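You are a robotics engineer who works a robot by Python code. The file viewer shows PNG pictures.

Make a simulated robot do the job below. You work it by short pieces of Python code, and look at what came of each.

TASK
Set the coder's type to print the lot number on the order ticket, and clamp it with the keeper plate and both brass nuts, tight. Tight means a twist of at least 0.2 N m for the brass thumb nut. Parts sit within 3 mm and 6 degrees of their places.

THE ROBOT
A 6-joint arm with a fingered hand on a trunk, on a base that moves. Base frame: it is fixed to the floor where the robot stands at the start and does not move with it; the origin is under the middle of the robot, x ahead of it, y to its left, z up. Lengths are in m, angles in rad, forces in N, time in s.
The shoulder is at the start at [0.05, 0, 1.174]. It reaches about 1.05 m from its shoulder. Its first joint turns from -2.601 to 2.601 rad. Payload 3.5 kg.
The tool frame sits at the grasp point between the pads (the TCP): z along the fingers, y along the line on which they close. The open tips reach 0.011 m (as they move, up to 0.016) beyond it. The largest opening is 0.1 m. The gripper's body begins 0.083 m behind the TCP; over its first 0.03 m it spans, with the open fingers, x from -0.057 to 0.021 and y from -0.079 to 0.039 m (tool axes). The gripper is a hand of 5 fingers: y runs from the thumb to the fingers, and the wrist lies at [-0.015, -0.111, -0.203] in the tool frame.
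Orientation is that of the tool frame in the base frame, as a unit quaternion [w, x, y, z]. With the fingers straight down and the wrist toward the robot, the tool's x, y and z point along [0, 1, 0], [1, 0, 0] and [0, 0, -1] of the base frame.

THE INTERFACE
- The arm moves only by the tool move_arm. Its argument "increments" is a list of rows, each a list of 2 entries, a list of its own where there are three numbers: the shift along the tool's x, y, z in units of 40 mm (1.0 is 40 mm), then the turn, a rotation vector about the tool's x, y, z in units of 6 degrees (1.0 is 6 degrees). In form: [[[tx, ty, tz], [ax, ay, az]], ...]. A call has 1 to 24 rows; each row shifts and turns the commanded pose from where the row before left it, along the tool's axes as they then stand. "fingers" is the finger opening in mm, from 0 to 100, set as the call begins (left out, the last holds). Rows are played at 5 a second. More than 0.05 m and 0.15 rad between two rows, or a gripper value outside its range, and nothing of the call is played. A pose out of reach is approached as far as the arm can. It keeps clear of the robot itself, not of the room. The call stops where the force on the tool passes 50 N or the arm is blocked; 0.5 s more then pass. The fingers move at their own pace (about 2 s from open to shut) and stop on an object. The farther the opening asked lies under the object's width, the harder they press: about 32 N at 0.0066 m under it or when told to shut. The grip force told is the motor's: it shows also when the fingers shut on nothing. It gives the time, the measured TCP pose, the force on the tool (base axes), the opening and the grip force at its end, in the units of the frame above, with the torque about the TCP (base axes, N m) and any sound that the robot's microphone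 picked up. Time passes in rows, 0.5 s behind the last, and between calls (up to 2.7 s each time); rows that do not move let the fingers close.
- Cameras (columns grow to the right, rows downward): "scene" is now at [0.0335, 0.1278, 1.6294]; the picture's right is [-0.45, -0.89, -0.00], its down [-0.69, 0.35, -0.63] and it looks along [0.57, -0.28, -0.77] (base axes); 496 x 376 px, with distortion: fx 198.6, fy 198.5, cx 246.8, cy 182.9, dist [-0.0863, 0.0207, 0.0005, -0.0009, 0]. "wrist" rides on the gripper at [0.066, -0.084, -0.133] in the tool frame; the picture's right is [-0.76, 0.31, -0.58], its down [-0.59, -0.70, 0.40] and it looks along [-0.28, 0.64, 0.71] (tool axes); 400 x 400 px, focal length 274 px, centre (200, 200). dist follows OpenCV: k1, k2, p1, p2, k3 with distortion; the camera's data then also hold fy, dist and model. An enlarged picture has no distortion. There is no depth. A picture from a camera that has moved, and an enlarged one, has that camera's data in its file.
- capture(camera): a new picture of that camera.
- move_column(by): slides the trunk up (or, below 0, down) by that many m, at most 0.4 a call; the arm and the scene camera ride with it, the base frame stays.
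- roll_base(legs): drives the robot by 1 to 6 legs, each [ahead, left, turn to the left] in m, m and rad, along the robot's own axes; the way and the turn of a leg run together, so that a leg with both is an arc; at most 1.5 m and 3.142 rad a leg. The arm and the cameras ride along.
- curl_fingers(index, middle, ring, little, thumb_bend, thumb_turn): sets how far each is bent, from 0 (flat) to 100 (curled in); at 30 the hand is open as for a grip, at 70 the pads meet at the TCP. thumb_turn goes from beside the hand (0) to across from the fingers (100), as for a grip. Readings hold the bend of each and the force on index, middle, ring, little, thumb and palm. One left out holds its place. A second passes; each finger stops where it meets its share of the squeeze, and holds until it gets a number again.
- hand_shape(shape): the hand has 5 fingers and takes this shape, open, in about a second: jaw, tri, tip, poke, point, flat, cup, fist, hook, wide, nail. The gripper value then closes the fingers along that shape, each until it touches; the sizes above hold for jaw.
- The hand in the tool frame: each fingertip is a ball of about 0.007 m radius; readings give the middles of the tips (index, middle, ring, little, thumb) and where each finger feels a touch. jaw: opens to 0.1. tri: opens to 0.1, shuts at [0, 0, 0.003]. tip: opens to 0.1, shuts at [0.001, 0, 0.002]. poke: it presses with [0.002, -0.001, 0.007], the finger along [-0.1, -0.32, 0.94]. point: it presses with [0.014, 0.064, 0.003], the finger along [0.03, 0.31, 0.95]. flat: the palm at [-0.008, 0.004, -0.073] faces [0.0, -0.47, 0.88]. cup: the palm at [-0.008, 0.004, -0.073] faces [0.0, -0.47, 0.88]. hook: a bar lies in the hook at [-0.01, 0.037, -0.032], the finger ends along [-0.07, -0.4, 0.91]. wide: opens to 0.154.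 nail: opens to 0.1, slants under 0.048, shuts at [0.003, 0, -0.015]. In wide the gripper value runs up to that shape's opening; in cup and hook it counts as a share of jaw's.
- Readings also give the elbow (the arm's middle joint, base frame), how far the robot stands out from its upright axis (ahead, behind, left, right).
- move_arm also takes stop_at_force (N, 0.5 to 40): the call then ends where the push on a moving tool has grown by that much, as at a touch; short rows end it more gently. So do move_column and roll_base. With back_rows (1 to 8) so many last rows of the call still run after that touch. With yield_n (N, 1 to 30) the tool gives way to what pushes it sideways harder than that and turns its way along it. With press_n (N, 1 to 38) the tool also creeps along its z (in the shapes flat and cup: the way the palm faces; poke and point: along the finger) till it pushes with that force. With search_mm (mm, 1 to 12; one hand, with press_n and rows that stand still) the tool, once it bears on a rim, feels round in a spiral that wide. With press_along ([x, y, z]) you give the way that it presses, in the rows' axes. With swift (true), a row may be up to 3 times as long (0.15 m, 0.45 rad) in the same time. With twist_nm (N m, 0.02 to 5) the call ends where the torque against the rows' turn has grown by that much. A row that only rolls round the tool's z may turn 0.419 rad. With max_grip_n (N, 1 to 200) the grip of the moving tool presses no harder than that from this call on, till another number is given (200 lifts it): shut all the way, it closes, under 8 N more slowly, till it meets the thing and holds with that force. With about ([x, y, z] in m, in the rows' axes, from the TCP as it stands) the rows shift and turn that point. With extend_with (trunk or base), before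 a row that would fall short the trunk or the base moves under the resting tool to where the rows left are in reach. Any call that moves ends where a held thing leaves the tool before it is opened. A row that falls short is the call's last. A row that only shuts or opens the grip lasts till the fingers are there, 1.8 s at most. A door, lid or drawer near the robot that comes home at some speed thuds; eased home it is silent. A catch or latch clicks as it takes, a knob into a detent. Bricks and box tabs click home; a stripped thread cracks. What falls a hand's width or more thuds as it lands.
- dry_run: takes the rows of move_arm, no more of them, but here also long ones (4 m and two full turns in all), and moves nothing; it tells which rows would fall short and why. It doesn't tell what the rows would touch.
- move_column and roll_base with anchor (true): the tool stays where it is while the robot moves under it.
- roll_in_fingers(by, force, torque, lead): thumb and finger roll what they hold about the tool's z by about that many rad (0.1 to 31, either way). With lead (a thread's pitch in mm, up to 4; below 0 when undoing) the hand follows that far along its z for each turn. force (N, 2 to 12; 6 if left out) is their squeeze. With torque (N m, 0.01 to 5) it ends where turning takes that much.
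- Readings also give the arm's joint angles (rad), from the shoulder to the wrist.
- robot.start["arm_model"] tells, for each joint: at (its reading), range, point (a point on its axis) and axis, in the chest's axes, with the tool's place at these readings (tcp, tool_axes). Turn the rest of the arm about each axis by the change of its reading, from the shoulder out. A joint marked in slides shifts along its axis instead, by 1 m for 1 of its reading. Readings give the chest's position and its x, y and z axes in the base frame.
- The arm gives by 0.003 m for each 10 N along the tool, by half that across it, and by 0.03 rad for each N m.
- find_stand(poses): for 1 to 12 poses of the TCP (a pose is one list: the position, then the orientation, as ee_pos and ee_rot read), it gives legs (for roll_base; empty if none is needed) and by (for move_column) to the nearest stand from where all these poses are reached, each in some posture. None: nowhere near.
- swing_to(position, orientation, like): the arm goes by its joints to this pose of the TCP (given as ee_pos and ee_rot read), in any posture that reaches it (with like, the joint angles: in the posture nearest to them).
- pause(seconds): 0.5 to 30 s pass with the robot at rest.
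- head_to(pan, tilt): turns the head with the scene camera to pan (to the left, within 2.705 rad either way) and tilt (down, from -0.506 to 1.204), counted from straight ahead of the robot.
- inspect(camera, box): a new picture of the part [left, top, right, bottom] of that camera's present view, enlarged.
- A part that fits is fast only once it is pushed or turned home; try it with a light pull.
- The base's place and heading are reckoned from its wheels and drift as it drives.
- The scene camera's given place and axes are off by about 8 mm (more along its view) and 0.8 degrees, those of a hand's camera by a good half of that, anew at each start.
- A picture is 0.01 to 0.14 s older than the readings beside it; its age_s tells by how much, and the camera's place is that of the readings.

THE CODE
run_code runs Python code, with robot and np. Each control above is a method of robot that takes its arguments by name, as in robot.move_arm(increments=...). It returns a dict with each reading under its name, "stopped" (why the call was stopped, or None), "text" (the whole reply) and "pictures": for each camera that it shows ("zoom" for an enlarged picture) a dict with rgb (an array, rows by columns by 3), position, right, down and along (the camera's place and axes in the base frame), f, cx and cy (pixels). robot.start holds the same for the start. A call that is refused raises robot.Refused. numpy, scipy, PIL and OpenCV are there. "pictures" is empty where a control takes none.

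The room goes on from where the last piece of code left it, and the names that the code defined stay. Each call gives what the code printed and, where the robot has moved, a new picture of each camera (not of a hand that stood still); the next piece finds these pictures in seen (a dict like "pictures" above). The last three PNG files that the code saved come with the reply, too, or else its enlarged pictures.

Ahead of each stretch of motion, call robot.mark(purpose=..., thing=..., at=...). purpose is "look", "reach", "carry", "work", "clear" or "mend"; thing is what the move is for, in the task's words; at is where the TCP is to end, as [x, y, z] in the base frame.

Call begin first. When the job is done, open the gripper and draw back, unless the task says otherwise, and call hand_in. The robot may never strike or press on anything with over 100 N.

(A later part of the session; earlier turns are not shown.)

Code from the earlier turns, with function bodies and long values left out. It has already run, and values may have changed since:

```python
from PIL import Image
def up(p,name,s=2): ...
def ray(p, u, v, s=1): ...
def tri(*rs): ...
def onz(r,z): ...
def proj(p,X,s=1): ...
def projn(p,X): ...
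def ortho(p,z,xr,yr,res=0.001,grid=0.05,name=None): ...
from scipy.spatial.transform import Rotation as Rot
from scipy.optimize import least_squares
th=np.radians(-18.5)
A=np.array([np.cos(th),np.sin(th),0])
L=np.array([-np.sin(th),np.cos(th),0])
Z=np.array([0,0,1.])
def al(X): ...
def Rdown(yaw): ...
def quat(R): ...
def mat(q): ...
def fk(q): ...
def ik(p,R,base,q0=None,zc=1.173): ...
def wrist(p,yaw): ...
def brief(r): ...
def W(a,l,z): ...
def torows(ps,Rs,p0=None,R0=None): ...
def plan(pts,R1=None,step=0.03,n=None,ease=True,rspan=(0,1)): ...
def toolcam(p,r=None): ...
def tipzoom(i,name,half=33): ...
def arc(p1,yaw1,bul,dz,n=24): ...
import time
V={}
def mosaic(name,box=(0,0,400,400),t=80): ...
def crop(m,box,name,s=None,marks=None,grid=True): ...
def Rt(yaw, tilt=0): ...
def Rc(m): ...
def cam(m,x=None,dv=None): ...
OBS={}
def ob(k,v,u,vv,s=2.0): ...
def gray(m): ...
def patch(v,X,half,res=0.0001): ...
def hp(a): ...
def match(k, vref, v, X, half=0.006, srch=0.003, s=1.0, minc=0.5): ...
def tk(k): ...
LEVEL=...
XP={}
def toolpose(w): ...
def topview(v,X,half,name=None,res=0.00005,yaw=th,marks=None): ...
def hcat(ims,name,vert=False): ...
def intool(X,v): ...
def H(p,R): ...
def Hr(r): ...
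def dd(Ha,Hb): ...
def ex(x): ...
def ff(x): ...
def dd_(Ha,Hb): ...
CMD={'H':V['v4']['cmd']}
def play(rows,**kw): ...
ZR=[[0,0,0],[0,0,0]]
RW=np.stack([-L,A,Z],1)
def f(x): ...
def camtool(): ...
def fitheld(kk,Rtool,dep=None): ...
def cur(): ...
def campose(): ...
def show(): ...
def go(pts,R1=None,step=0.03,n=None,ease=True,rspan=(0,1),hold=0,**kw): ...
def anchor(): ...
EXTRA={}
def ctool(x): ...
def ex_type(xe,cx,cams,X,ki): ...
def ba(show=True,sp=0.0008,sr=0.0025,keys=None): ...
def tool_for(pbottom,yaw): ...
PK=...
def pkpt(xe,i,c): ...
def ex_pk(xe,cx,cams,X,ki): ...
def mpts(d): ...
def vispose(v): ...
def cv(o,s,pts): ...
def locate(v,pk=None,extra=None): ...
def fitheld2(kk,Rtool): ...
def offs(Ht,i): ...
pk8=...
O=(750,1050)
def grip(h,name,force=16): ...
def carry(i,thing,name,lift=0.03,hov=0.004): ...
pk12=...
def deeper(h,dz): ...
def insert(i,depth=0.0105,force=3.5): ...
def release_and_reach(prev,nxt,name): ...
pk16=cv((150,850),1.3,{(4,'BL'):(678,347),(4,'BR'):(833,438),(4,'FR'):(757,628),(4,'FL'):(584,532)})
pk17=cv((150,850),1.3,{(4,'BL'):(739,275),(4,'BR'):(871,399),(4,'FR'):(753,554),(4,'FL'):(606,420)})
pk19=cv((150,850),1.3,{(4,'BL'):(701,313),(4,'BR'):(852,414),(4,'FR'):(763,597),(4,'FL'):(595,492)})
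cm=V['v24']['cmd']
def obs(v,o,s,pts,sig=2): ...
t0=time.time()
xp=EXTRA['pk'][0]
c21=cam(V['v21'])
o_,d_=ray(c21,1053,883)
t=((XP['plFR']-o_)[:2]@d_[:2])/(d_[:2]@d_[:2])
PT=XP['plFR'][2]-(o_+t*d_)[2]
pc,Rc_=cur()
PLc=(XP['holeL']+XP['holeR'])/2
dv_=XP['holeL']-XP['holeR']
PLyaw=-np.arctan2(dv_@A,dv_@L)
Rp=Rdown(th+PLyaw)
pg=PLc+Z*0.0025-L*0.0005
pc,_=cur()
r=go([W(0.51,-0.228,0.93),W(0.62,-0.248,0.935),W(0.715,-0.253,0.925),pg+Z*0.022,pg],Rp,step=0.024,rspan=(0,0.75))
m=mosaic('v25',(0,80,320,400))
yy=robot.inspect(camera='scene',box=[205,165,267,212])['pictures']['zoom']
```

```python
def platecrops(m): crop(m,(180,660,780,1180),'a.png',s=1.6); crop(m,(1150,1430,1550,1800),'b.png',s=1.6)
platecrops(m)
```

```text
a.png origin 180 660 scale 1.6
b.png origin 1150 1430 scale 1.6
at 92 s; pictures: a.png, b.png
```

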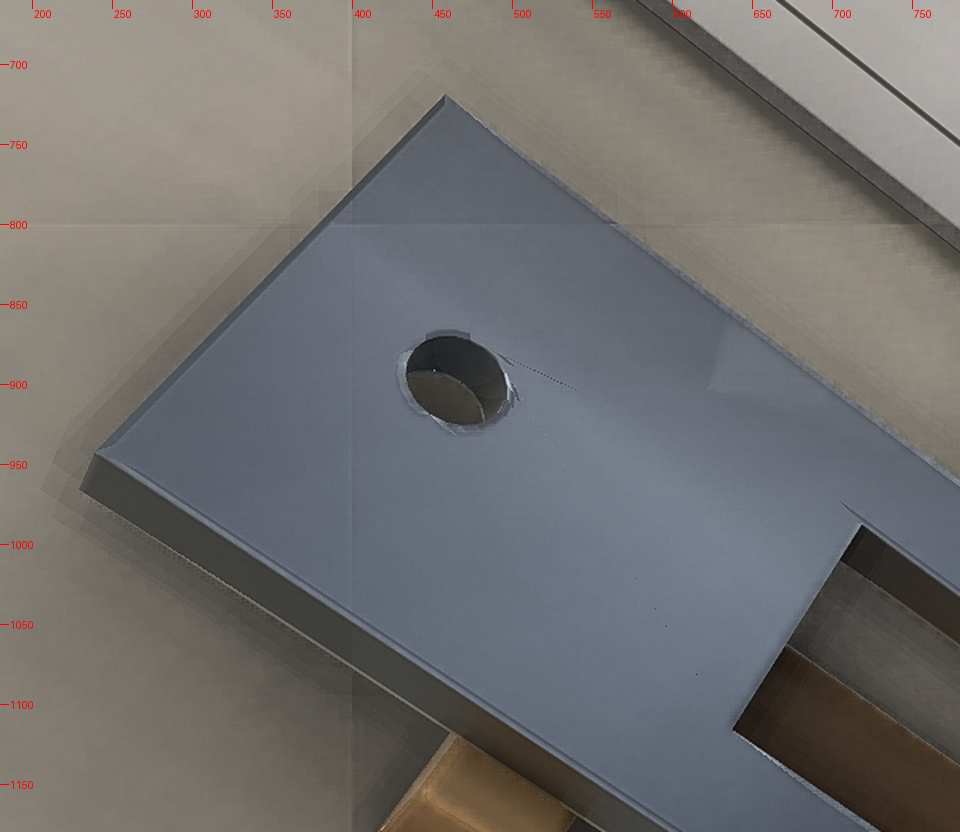

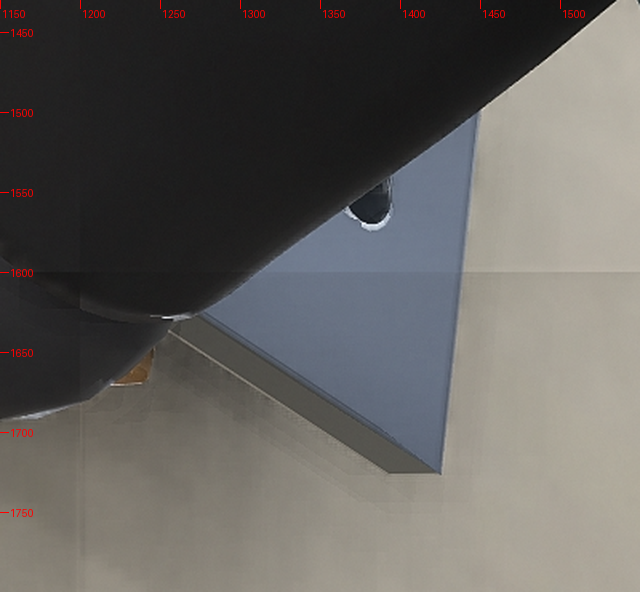

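```python
PM={'hL':(-78,0,0),'hR':(78,0,0),'FL':(-92,-20,0),'BL':(-92,20,0),'FR':(92,-20,0),'BR':(92,20,0),'FLb':(-92,-20,-5),'FRb':(92,-20,-5),'wBL':(-48.1,10.4,0),'wFL':(-48.1,-10.4,0),'wFR':(48.1,-10.4,0)}
PM={k:np.array(v)/1000 for k,v in PM.items()}
def fitplate(kk,Rtool):
    c=camtool(); P_=np.array([PM[n] for n in kk]); U=np.array(list(kk.values()))
    f=lambda x:(projn(c,x[:3]+P_@(Rtool.T@RW@Rot.from_rotvec(x[3:]).as_matrix()).T)-U).ravel()
    s=least_squares(f,np.zeros(6),x_scale=[.001]*3+[.03]*3); x=s.x; C=np.linalg.inv(s.jac.T@s.jac)
    print('plate in tool',(x[:3]*1000).round(2),'rot right/away/up',np.degrees(x[3:]).round(2),'res',s.fun.round(1),'sd',(np.sqrt(np.diag(C))*[1e3,1e3,1e3,57,57,57]).round(2))
    return {'p':x[:3].copy(),'R':Rtool.T@RW@Rot.from_rotvec(x[3:]).as_matrix()}
OL,OR=(180,660),(1150,1430)
q25={**cv(OL,1.6,{'BL':(445,94),'FL':(95,453),'FLb':(79,489),'hL':(457,380),'wBL':(861,524),'wFL':(733,730)}),**cv(OR,1.6,{'FR':(441,473),'FRb':(389,473)})}
h=fitplate(q25,cur()[1])
d=h['p']+np.array([0,0,0.0025])-np.array([0.0005,0.0,0.0031]); print(d)
if np.abs(d).max()<0.004:
    robot.mark(purpose='reach',thing='keeper plate',at=(cur()[0]+cur()[1]@d).tolist())
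    r=play([[(d/0.04).tolist(),[0,0,0]],ZR,ZR,ZR,ZR,ZR,ZR],fingers=0,max_grip_n=11); show(); print(r['fingertips'],r.get('touch'))
    m=mosaic('v26',(0,80,320,400)); m['cmd']=CMD['H']; platecrops(m)
```

```text
plate in tool [-0.66 -1.39 -0.49] rot right/away/up [ 0.61  0.44 -1.07] res [-0.1 -1.  -0.7  1.2  0.6 -1.8  0.3  1.  -0.6  1.7  0.3 -0.9 -2.2 -0.1  2.5 -0.1] sd [0.05 0.11 0.16 0.42 0.16 0.08]
[-0.0012 -0.0014 -0.0011]
t 94.2 stop None pos [0.6241, -0.4769, 0.8709] rot [-0.002, 0.817, 0.577, -0.002] F [-0.3, -0.2, 0.2] T [0.01, 0.0, 0.02] open 0.0326 grip 11.4
  cmd [ 0.7426 -0.2544  0.8743] read [ 0.7432 -0.2542  0.8709] cam [ 0.7415 -0.2537  0.8722] cam-cmd rot [-0.07  0.26 -0.  ] fing [10.3, 0.1, 0.0, 0.1, 10.0, 0.0]
[[0.0003, 0.0225, 0.004], [-0.008, -0.0145, -0.0434], [-0.0236, -0.019, -0.0499], [-0.0315, -0.0177, -0.0595], [-0.0003, -0.026, 0.0024]] [[0.0001, 0.0187, 0.0037], None, None, None, [0.0001, -0.0201, 0.0031]]
a.png origin 180 660 scale 1.6
b.png origin 1150 1430 scale 1.6
at 94 s; pictures: scene, wrist, a.png, b.png
```

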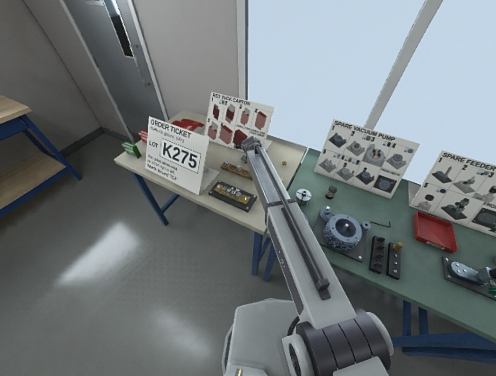

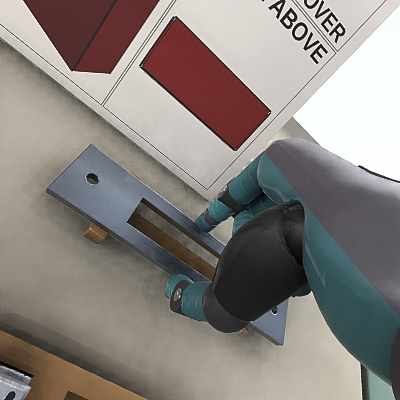

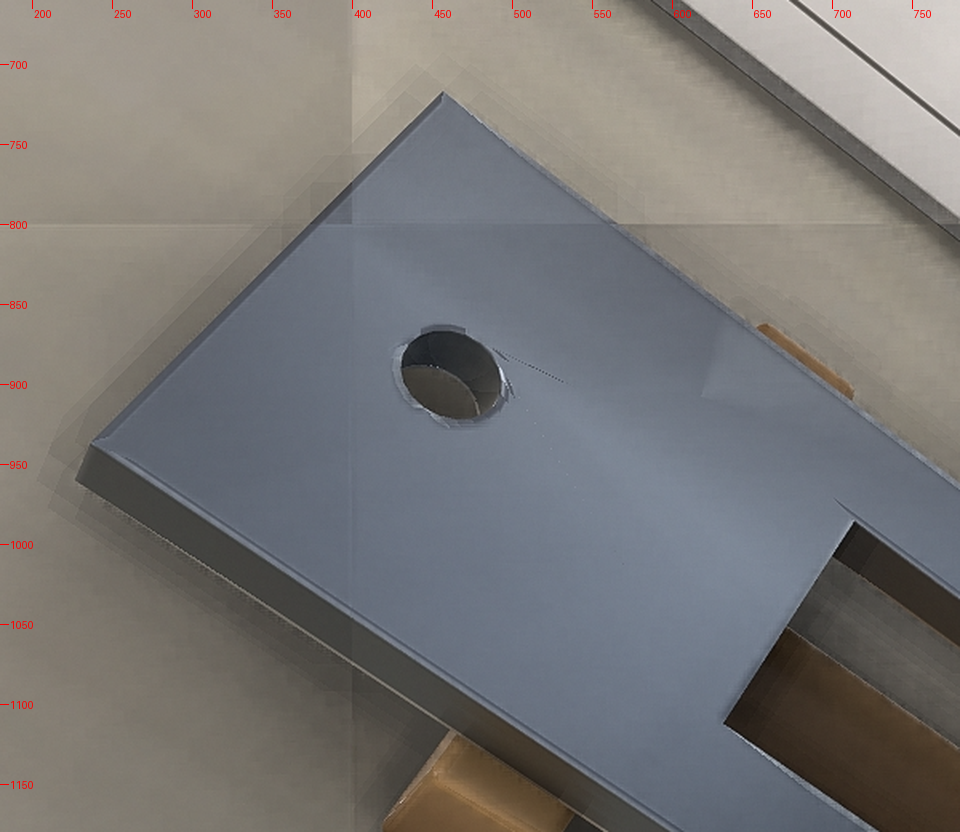

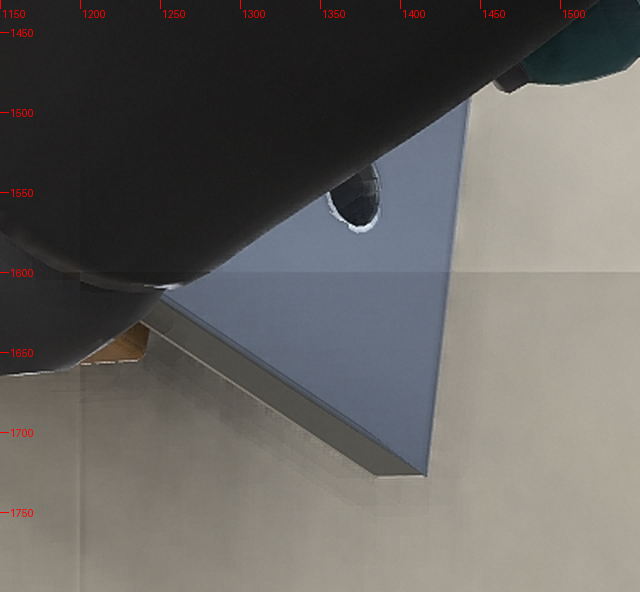

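```python
q26={**cv(OL,1.6,{'BL':(443,91),'FL':(91,444),'FLb':(75,480),'hL':(451,375),'wBL':(854,521),'wFL':(723,723)}),**cv(OR,1.6,{'FR':(427,476),'FRb':(375,476)})}
h26=fitplate(q26,cur()[1])
pc,_=cur()
robot.mark(purpose='carry',thing='keeper plate',at=W(0.4682,-0.2469,0.887).tolist())
r=go([pc+Z*0.015,pc+Z*0.04-A*0.008,pc+Z*0.058-A*0.035],n=9); print(r['fingertips'],r.get('touch'))
m=mosaic('v27',(0,80,320,400)); m['cmd']=CMD['H']; platecrops(m)
```

```text
plate in tool [-0.07 -1.19  0.51] rot right/away/up [ 0.79  0.31 -1.55] res [-0.2 -0.8 -0.9  1.2  0.8 -1.8  0.7  0.7 -1.   1.3  0.4 -0.4 -2.3 -0.   2.6 -0.1] sd [0.05 0.11 0.16 0.42 0.17 0.08]
t 96.4 stop None pos [0.5906, -0.4643, 0.9298] rot [-0.001, 0.817, 0.577, -0.002] F [-0.4, -1.0, -2.5] T [0.0, -0.02, 0.03] open 0.0325 grip 11.3
  cmd [ 0.7076 -0.2544  0.9323] read [ 0.7074 -0.2529  0.9298] cam [ 0.709  -0.2525  0.9304] cam-cmd rot [-0.09  0.16  0.1 ] fing [10.1, 0.0, 0.0, 0.0, 10.1, 0.1]
[[0.0003, 0.0225, 0.004], [-0.0079, -0.0164, -0.0482], [-0.0223, -0.0198, -0.0539], [-0.0322, -0.0163, -0.0618], [-0.0003, -0.026, 0.0024]] [[0.0006, 0.0194, 0.0045], None, None, None, [-0.0002, -0.0207, 0.0031]]
a.png origin 180 660 scale 1.6
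b.png origin 1150 1430 scale 1.6
at 96 s; pictures: scene, wrist, a.png, b.png
```

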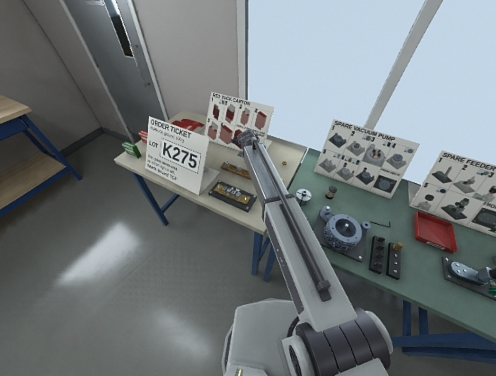

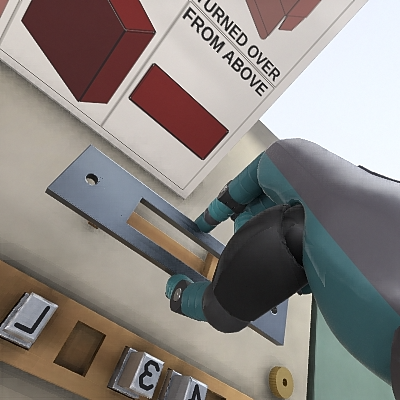

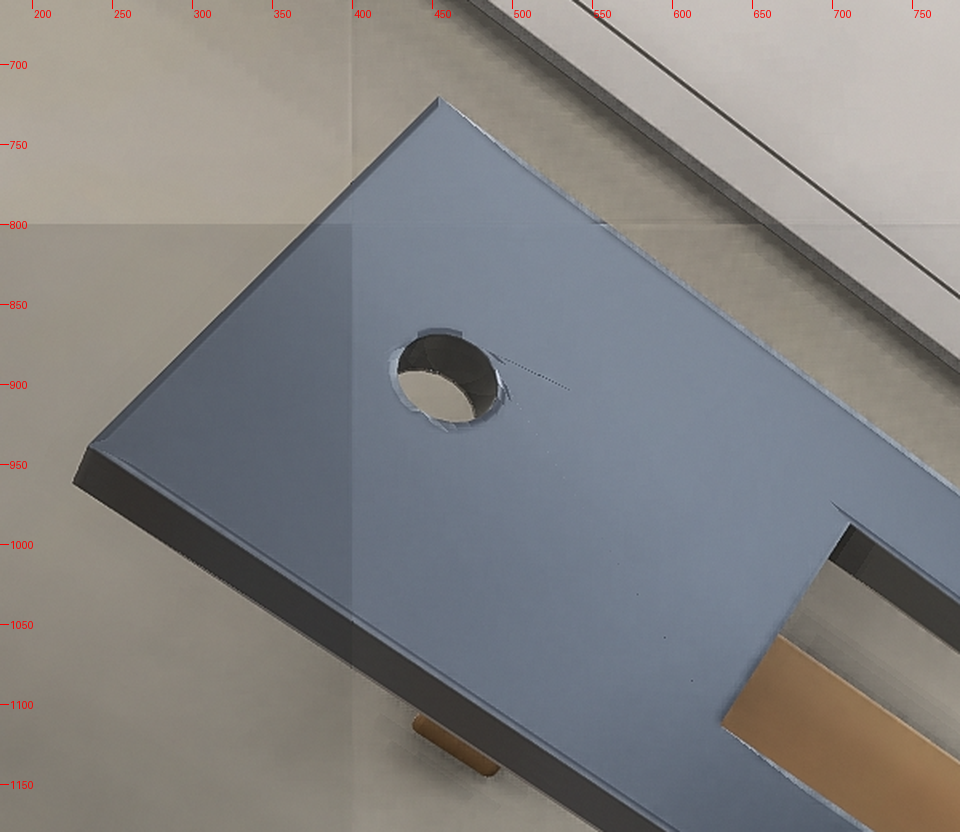

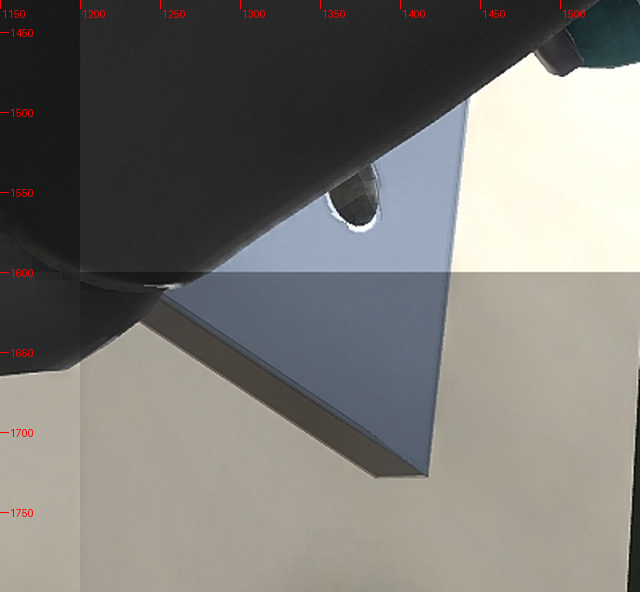

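```python
q27={**cv(OL,1.6,{'BL':(439,95),'FL':(88,446),'FLb':(72,483),'hL':(447,378),'wBL':(850,523),'wFL':(720,724)}),**cv(OR,1.6,{'FR':(428,476),'FRb':(376,477)})}
HP=fitplate(q27,cur()[1])
BIAS=Rot.from_rotvec(np.radians([-0.35,-0.25,0])).as_matrix()
SC=(XP['studL']+XP['studR'])/2; dv_=XP['studL']-XP['studR']; Syaw=-np.arctan2(dv_@A,dv_@L); print(al(SC),np.degrees(Syaw))
def plate_tool(z):
    Rt_=RW@Rot.from_euler('z',Syaw).as_matrix(); R=Rt_@(HP['R']@BIAS).T
    return np.r_[SC[:2],z]-R@HP['p'],R
anchor(); p,R=plate_tool(0.9135); pc,_=cur()
r=go([W(0.60,-0.250,0.932),W(0.50,-0.247,0.927),p+Z*0.004+A*0.004,p],R,step=0.02); print(r['fingertips'],r.get('touch'))
m=mosaic('v28',(0,80,400,400)); m['cmd']=CMD['H']; crop(m,(100,600,900,1300),'a.png',s=1.3); crop(m,(1050,1400,1650,1950),'b.png',s=1.6)
crop(V['v27'],(1250,1700,1600,2000),'c.png',s=2)
```

```text
plate in tool [ 0.03 -1.24  0.75] rot right/away/up [ 0.4   0.13 -1.55] res [-0.3 -0.6 -0.9  1.4  0.7 -2.   0.9  0.5 -0.9  1.4  0.3 -0.3 -2.3  0.1  2.6 -0.3] sd [0.05 0.11 0.16 0.42 0.17 0.08]
[ 0.4682 -0.2469  0.9011] -1.1558757619558175
t 100.0 stop None pos [0.3653, -0.3847, 0.9126] rot [-0.001, 0.817, 0.577, -0.002] F [-0.4, 0.3, -2.0] T [0.03, 0.02, -0.03] open 0.0317 grip 10.8
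  cmd [ 0.4694 -0.247   0.9142] read [ 0.4685 -0.2489  0.9126] cam [ 0.4676 -0.2485  0.9142] cam-cmd rot [-0.21  0.05 -0.39] fing [10.7, 0.1, 0.0, 0.0, 10.4, 0.0]
[[-0.0004, 0.0239, 0.0042], [-0.0077, -0.0159, -0.0492], [-0.023, -0.0187, -0.055], [-0.0322, -0.0163, -0.0618], [-0.001, -0.0258, 0.0037]] [[-0.0003, 0.0187, 0.0037], None, None, None, [-0.0008, -0.021, 0.0033]]
a.png origin 100 600 scale 1.3
b.png origin 1050 1400 scale 1.6
c.png origin 1250 1700 scale 2
at 100 s; pictures: scene, wrist, a.png, b.png, c.png
```

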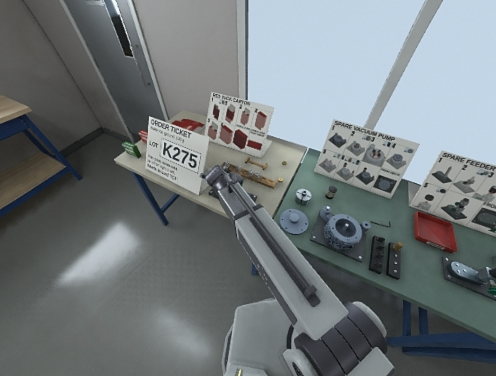

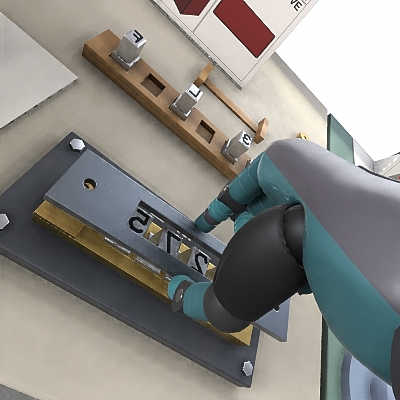

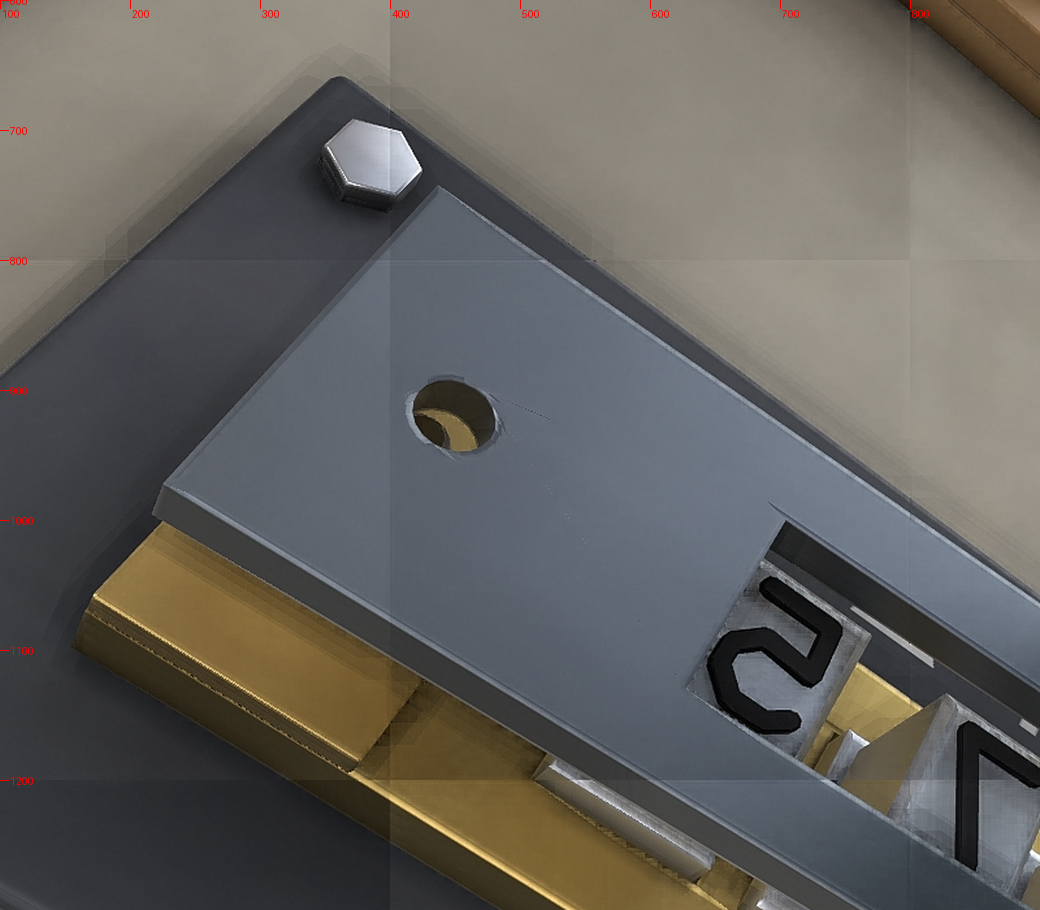

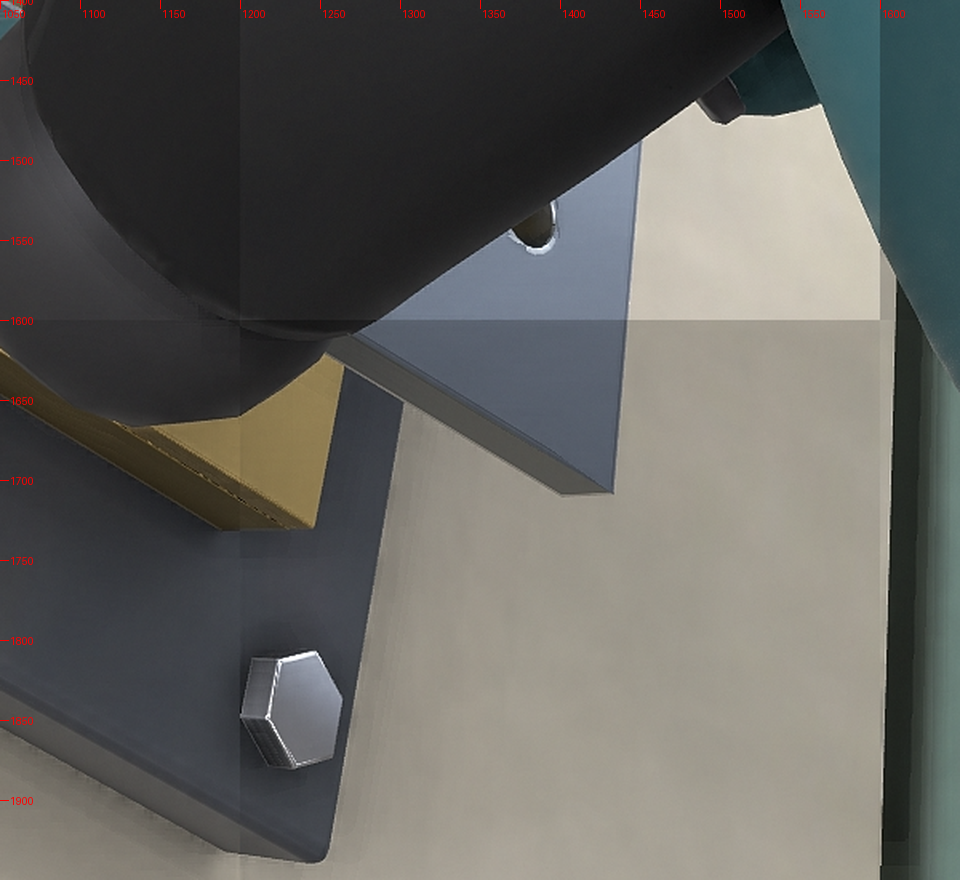

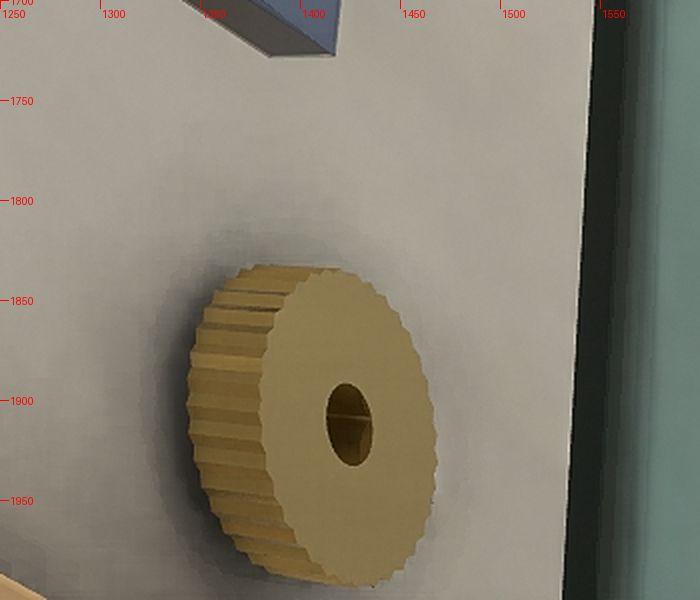

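```python
XP['padRFR']=onz(ray(cam(V['v24']),1200+590/1.8,1400+787/1.8),XP['padBL'][2]); print(al(XP['padRFR']))
obs('v28',(100,600),1.3,{'bBL':(372,158),'padFL':(93,594),'padFR':(356,759)}); obs('v28',(1050,1400),1.6,{'padRFR':(314,527)})
for k in('F','L'): print(match(k,'v7','v28',XP[k],half=.005,srch=0.004,s=2))
locate('v28')
q28={**cv((100,600),1.3,{'BL':(439,185),'FL':(163,484),'FLb':(152,514),'hL':(454,416),'wBL':(786,520),'wFL':(687,689)}),**cv((1050,1400),1.6,{'FR':(613,492),'FRb':(562,494)})}
Hv=vispose('v28'); HP=fitplate(q28,Hv[:3,:3])
def ploffs(Ht):
    for hk,sk in(('hL','studL'),('hR','studR')):
        X=Ht[:3,3]+Ht[:3,:3]@(HP['p']+HP['R']@BIAS@(PM[hk]-Z*0.005)); print(hk,'underside - stud top (a,l,z) mm',(al(X-XP[sk])*1000).round(2))
ploffs(Hv)
```

```text
[ 0.4446 -0.3383  0.8809]
(array([-0.0009, -0.0005,  0.    ]), np.float32(0.82120544))
(array([ 0.0002, -0.0009,  0.    ]), np.float32(0.9022932))
locate v28 n 6 dv [ 0.84 -0.23  0.12  0.71  0.48  2.02] rms 0.61 vis-cmd [-0.92 -1.22 -0.05 -0.18  0.08 -0.28]
plate in tool [-0.66 -1.03  1.1 ] rot right/away/up [-0.07 -0.86  0.47] res [-1.  -1.  -0.2  1.7  0.7 -1.9  0.8  0.4 -0.8  1.4  0.2 -0.7 -2.2  0.2  2.4 -0.1] sd [0.05 0.1  0.16 0.43 0.16 0.08]
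hL underside - stud top (a,l,z) mm [-2.98 -2.01  5.39]
hR underside - stud top (a,l,z) mm [ 1.46 -2.01  8.59]
at 100 s; pictures: none, as the robot has not moved
```

```python
CMD['H']=Hv; p,R=plate_tool(0.9105)
r=go([p],R,n=4); print(r['fingertips'],r.get('touch'))
m=mosaic('v29',(0,80,400,400)); m['cmd']=CMD['H']; crop(m,(100,600,900,1300),'a.png',s=1.3); crop(m,(1050,1400,1650,1950),'b.png',s=1.6)
```

```text
t 101.1 stop None pos [0.3671, -0.3818, 0.912] rot [-0.003, 0.824, 0.566, 0.011] F [-0.2, 0.4, -1.6] T [-0.04, 0.0, 0.02] open 0.032 grip 11.2
  cmd [ 0.4692 -0.2463  0.9116] read [ 0.4693 -0.2456  0.912 ] cam [ 0.4694 -0.2464  0.9129] cam-cmd rot [ 0.13 -0.14  0.06] fing [10.0, 0.1, 0.0, 0.0, 10.2, 0.0]
[[0.0003, 0.0229, 0.0045], [-0.0077, -0.0159, -0.0492], [-0.023, -0.0187, -0.055], [-0.0322, -0.0163, -0.0618], [0.0002, -0.0259, 0.0036]] [[0.0001, 0.0187, 0.0043], None, None, None, [0.0006, -0.0207, 0.003]]
a.png origin 100 600 scale 1.3
b.png origin 1050 1400 scale 1.6
at 101 s; pictures: scene, wrist, a.png, b.png
```

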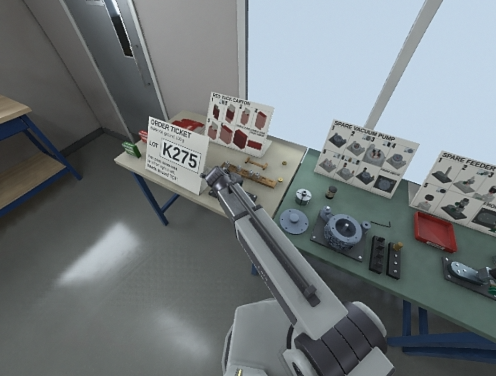

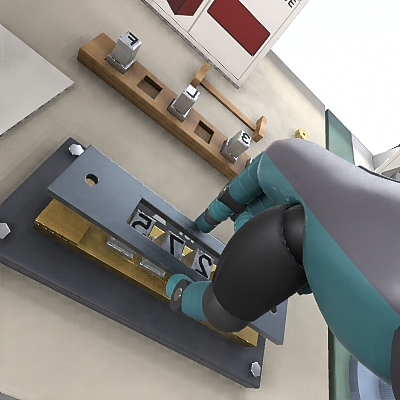

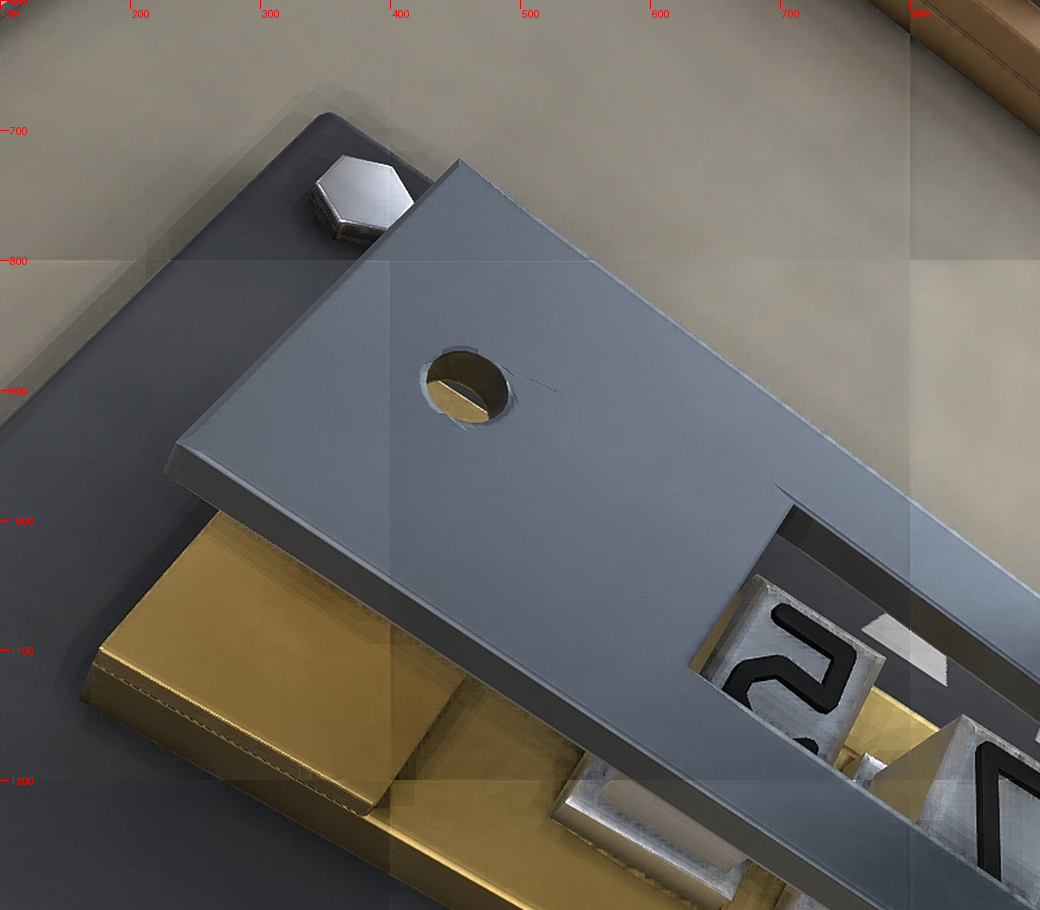

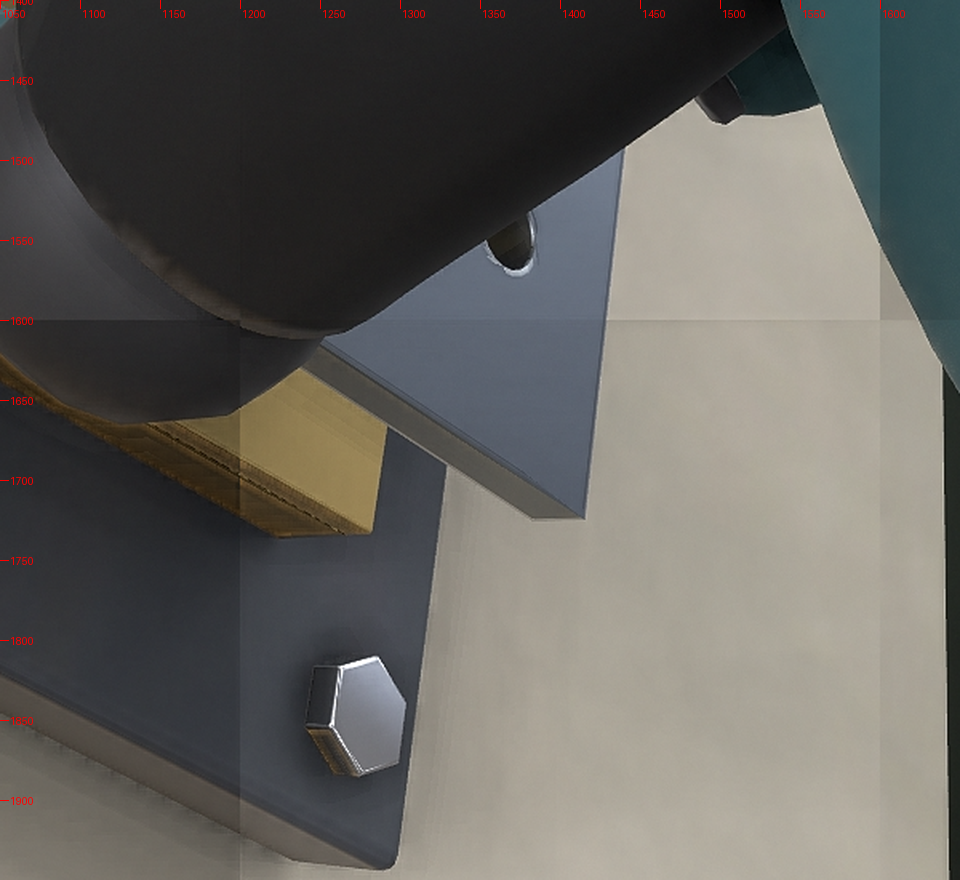

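```python
obs('v29',(100,600),1.3,{'bBL':(364,193),'padFL':(101,648),'padFR':(372,803)}); obs('v29',(1050,1400),1.6,{'padRFR':(372,533)})
for k in('F','L'): print(match(k,'v7','v29',XP[k],half=.005,srch=0.004,s=2))
locate('v29')
q29={**cv((100,600),1.3,{'BL':(460,158),'FL':(177,442),'FLb':(164,472),'hL':(468,387),'wBL':(794,504),'wFL':(688,667)}),**cv((1050,1400),1.6,{'FR':(585,518),'FRb':(533,519)})}
H28=HP; Hv=vispose('v29'); HP=fitplate(q29,Hv[:3,:3]); ploffs(Hv); H29=HP
HP={'p':0.35*H28['p']+0.65*H29['p'],'R':Rot.from_matrix([H28['R'],H29['R']]).mean([0.35,0.65]).as_matrix()}
CMD['H']=Hv; p,R=plate_tool(0.9102)
robot.mark(purpose='mend',thing='keeper plate',at=p.tolist())
r=go([p],R,n=3,hold=3,max_grip_n=7.5); print(r['fingertips'],r.get('touch'))
m=mosaic('v30',(0,80,400,400)); m['cmd']=CMD['H']; crop(m,(100,600,900,1300),'a.png',s=1.3); crop(m,(1050,1400,1650,1950),'b.png',s=1.6)
```

```text
(array([ 0.0003, -0.0007,  0.    ]), np.float32(0.801672))
(array([ 0.0014, -0.0012,  0.    ]), np.float32(0.9025383))
locate v29 n 6 dv [ 0.4  -0.02 -0.42  1.65  0.48  1.19] rms 0.52 vis-cmd [ 0.53  0.33  0.71  0.21 -0.08  0.13]
plate in tool [-0.03 -0.86  1.34] rot right/away/up [ 0.59  1.38 -2.82] res [-0.2 -0.7 -0.8  1.6  0.8 -1.8  0.3  0.4 -1.3  1.1  1.  -0.7 -2.5  0.2  2.6 -0.1] sd [0.05 0.11 0.16 0.42 0.17 0.09]
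hL underside - stud top (a,l,z) mm [3.01 0.96 6.36]
hR underside - stud top (a,l,z) mm [-1.49  1.15  3.41]
t 102.4 stop None pos [0.3661, -0.3826, 0.9098] rot [0.0, 0.819, 0.574, 0.005] F [0.0, 1.2, -2.7] T [0.03, 0.0, 0.02] open 0.0341 grip 7.2
  cmd [ 0.4691 -0.2467  0.9115] read [ 0.4686 -0.2467  0.9098] cam [ 0.4682 -0.2472  0.9118] cam-cmd rot [-0.   -0.08 -0.01] fing [7.3, 0.0, 0.0, 0.0, 7.3, 0.1]
[[0.0003, 0.0229, 0.0045], [-0.0077, -0.0159, -0.0492], [-0.023, -0.0187, -0.055], [-0.0322, -0.0163, -0.0618], [0.0009, -0.0273, 0.0028]] [[-0.0006, 0.0186, 0.0042], None, None, None, [0.0003, -0.0213, 0.0032]]
a.png origin 100 600 scale 1.3
b.png origin 1050 1400 scale 1.6
at 102 s; pictures: scene, wrist, a.png, b.png
```

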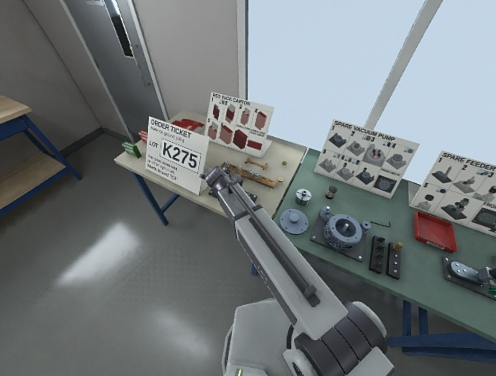

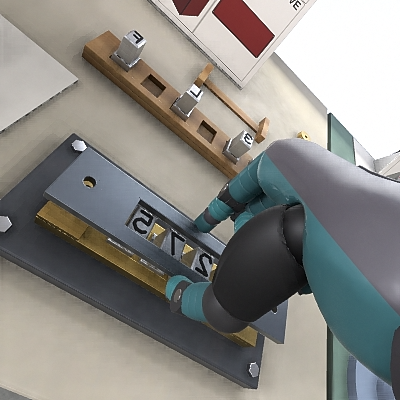

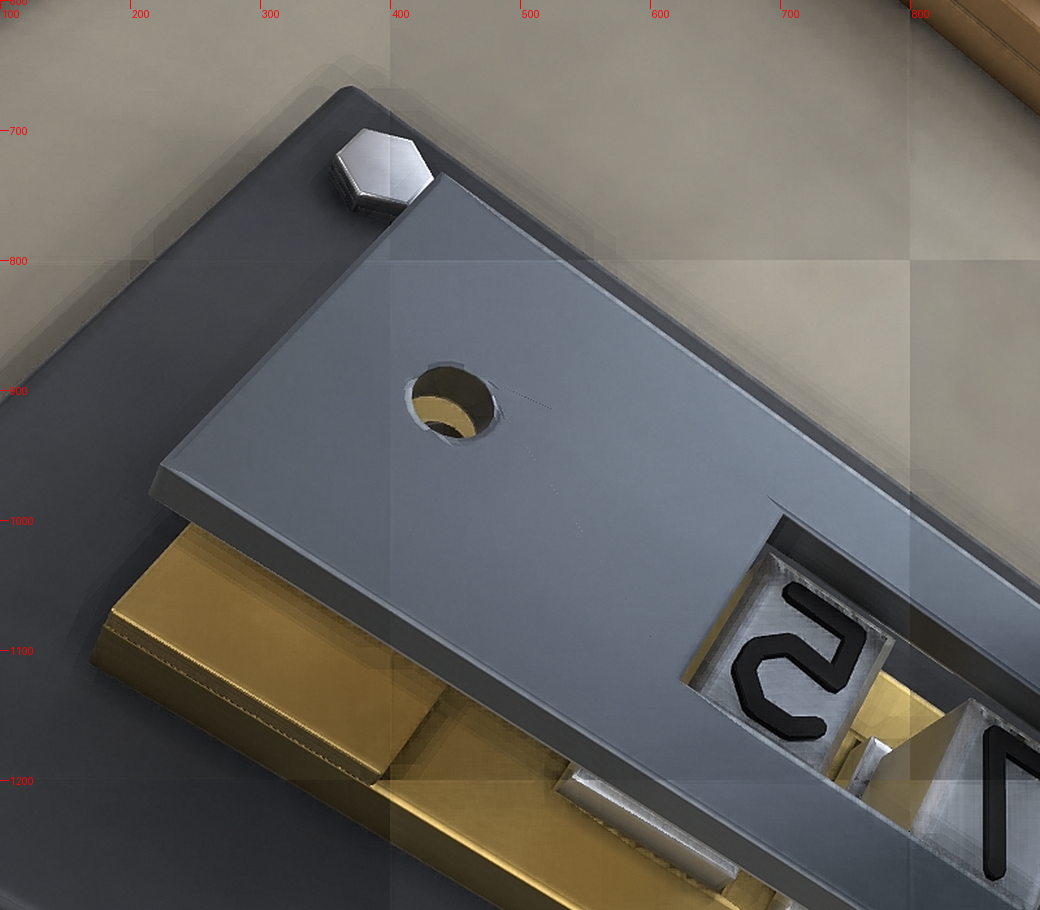

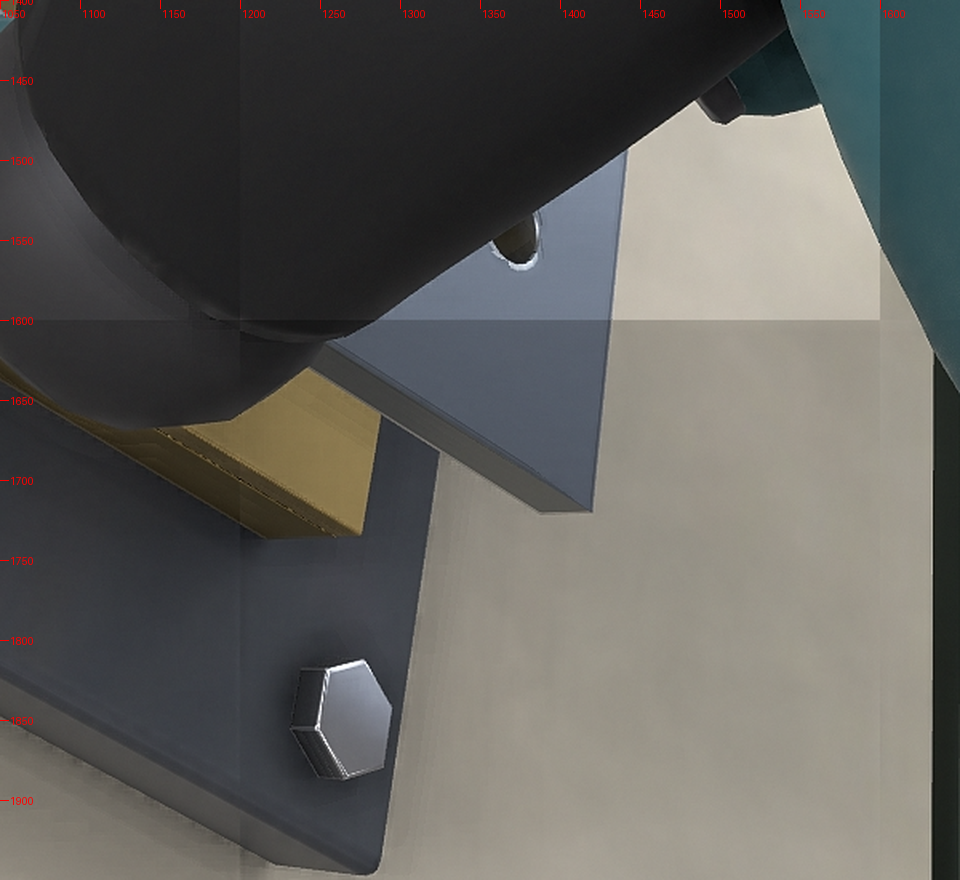

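```python
obs('v30',(100,600),1.3,{'bBL':(385,166),'padFL':(113,609),'padFR':(381,772)}); obs('v30',(1050,1400),1.6,{'padRFR':(362,535)})
for k in('F','L'): print(match(k,'v7','v30',XP[k],half=.005,srch=0.004,s=2))
locate('v30')
q30={**cv((100,600),1.3,{'BL':(441,172),'FL':(161,464),'FLb':(149,494),'hL':(453,402),'wBL':(784,514),'wFL':(681,680)}),**cv((1050,1400),1.6,{'FR':(593,512),'FRb':(541,513)})}
Hv=vispose('v30'); HP=fitplate(q30,Hv[:3,:3]); ploffs(Hv)
```

```text
(array([-0.0004, -0.001 ,  0.    ]), np.float32(0.8185323))
(array([ 0.0008, -0.0015,  0.    ]), np.float32(0.9010312))
locate v30 n 6 dv [ 0.58  0.33 -0.39  2.4  -0.36  0.98] rms 0.42 vis-cmd [-0.41  0.38 -0.21  0.14 -0.05  0.05]
plate in tool [ 0.05 -1.61  1.32] rot right/away/up [ 0.05  0.42 -0.86] res [ 0.4 -0.8 -0.8  1.3  0.2 -2.   0.9  0.9 -1.3  1.4  0.4 -0.4 -2.4 -0.2  2.7 -0.1] sd [0.05 0.1  0.16 0.42 0.17 0.08]
hL underside - stud top (a,l,z) mm [-1.52  0.73  3.98]
hR underside - stud top (a,l,z) mm [-0.72  0.71  3.69]
at 102 s; pictures: none, as the robot has not moved
```

```python
CMD['H']=Hv; p,R=plate_tool(0.9100)
robot.mark(purpose='carry',thing='keeper plate',at=(p-Z*0.0235).tolist())
zs=[0,0.0005,0.002,0.0035,0.005,0.007,0.009,0.012,0.015,0.018,0.021,0.023,0.0245]
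r=play(torows([p-Z*z for z in zs],[R]*len(zs)),stop_at_force=5); show(); print(r['fingertips'],r.get('touch'))
m=mosaic('v31',(0,80,400,400)); m['cmd']=CMD['H']; crop(m,(100,600,900,1300),'a.png',s=1.3); crop(m,(1050,1400,1650,1950),'b.png',s=1.6)
```

```text
t 105.5 stop None pos [0.3672, -0.3838, 0.8864] rot [0.0, 0.819, 0.574, 0.006] F [-0.1, -0.3, 0.9] T [0.01, 0.0, 0.02] open 0.0343 grip 7.5
  cmd [ 0.4698 -0.247   0.8868] read [ 0.47   -0.2475  0.8864] cam [ 0.4713 -0.2463  0.8883] cam-cmd rot [0.09 0.12 0.22] fing [7.6, 0.1, 0.0, 0.0, 7.3, 0.0]
[[0.0003, 0.0229, 0.0045], [-0.0077, -0.0159, -0.0492], [-0.023, -0.0187, -0.055], [-0.0322, -0.0163, -0.0618], [0.0009, -0.0273, 0.0028]] [[-0.0003, 0.0199, 0.0038], None, None, None, [0.0, -0.0209, 0.0027]]
a.png origin 100 600 scale 1.3
b.png origin 1050 1400 scale 1.6
at 105 s; pictures: scene, wrist, a.png, b.png
```

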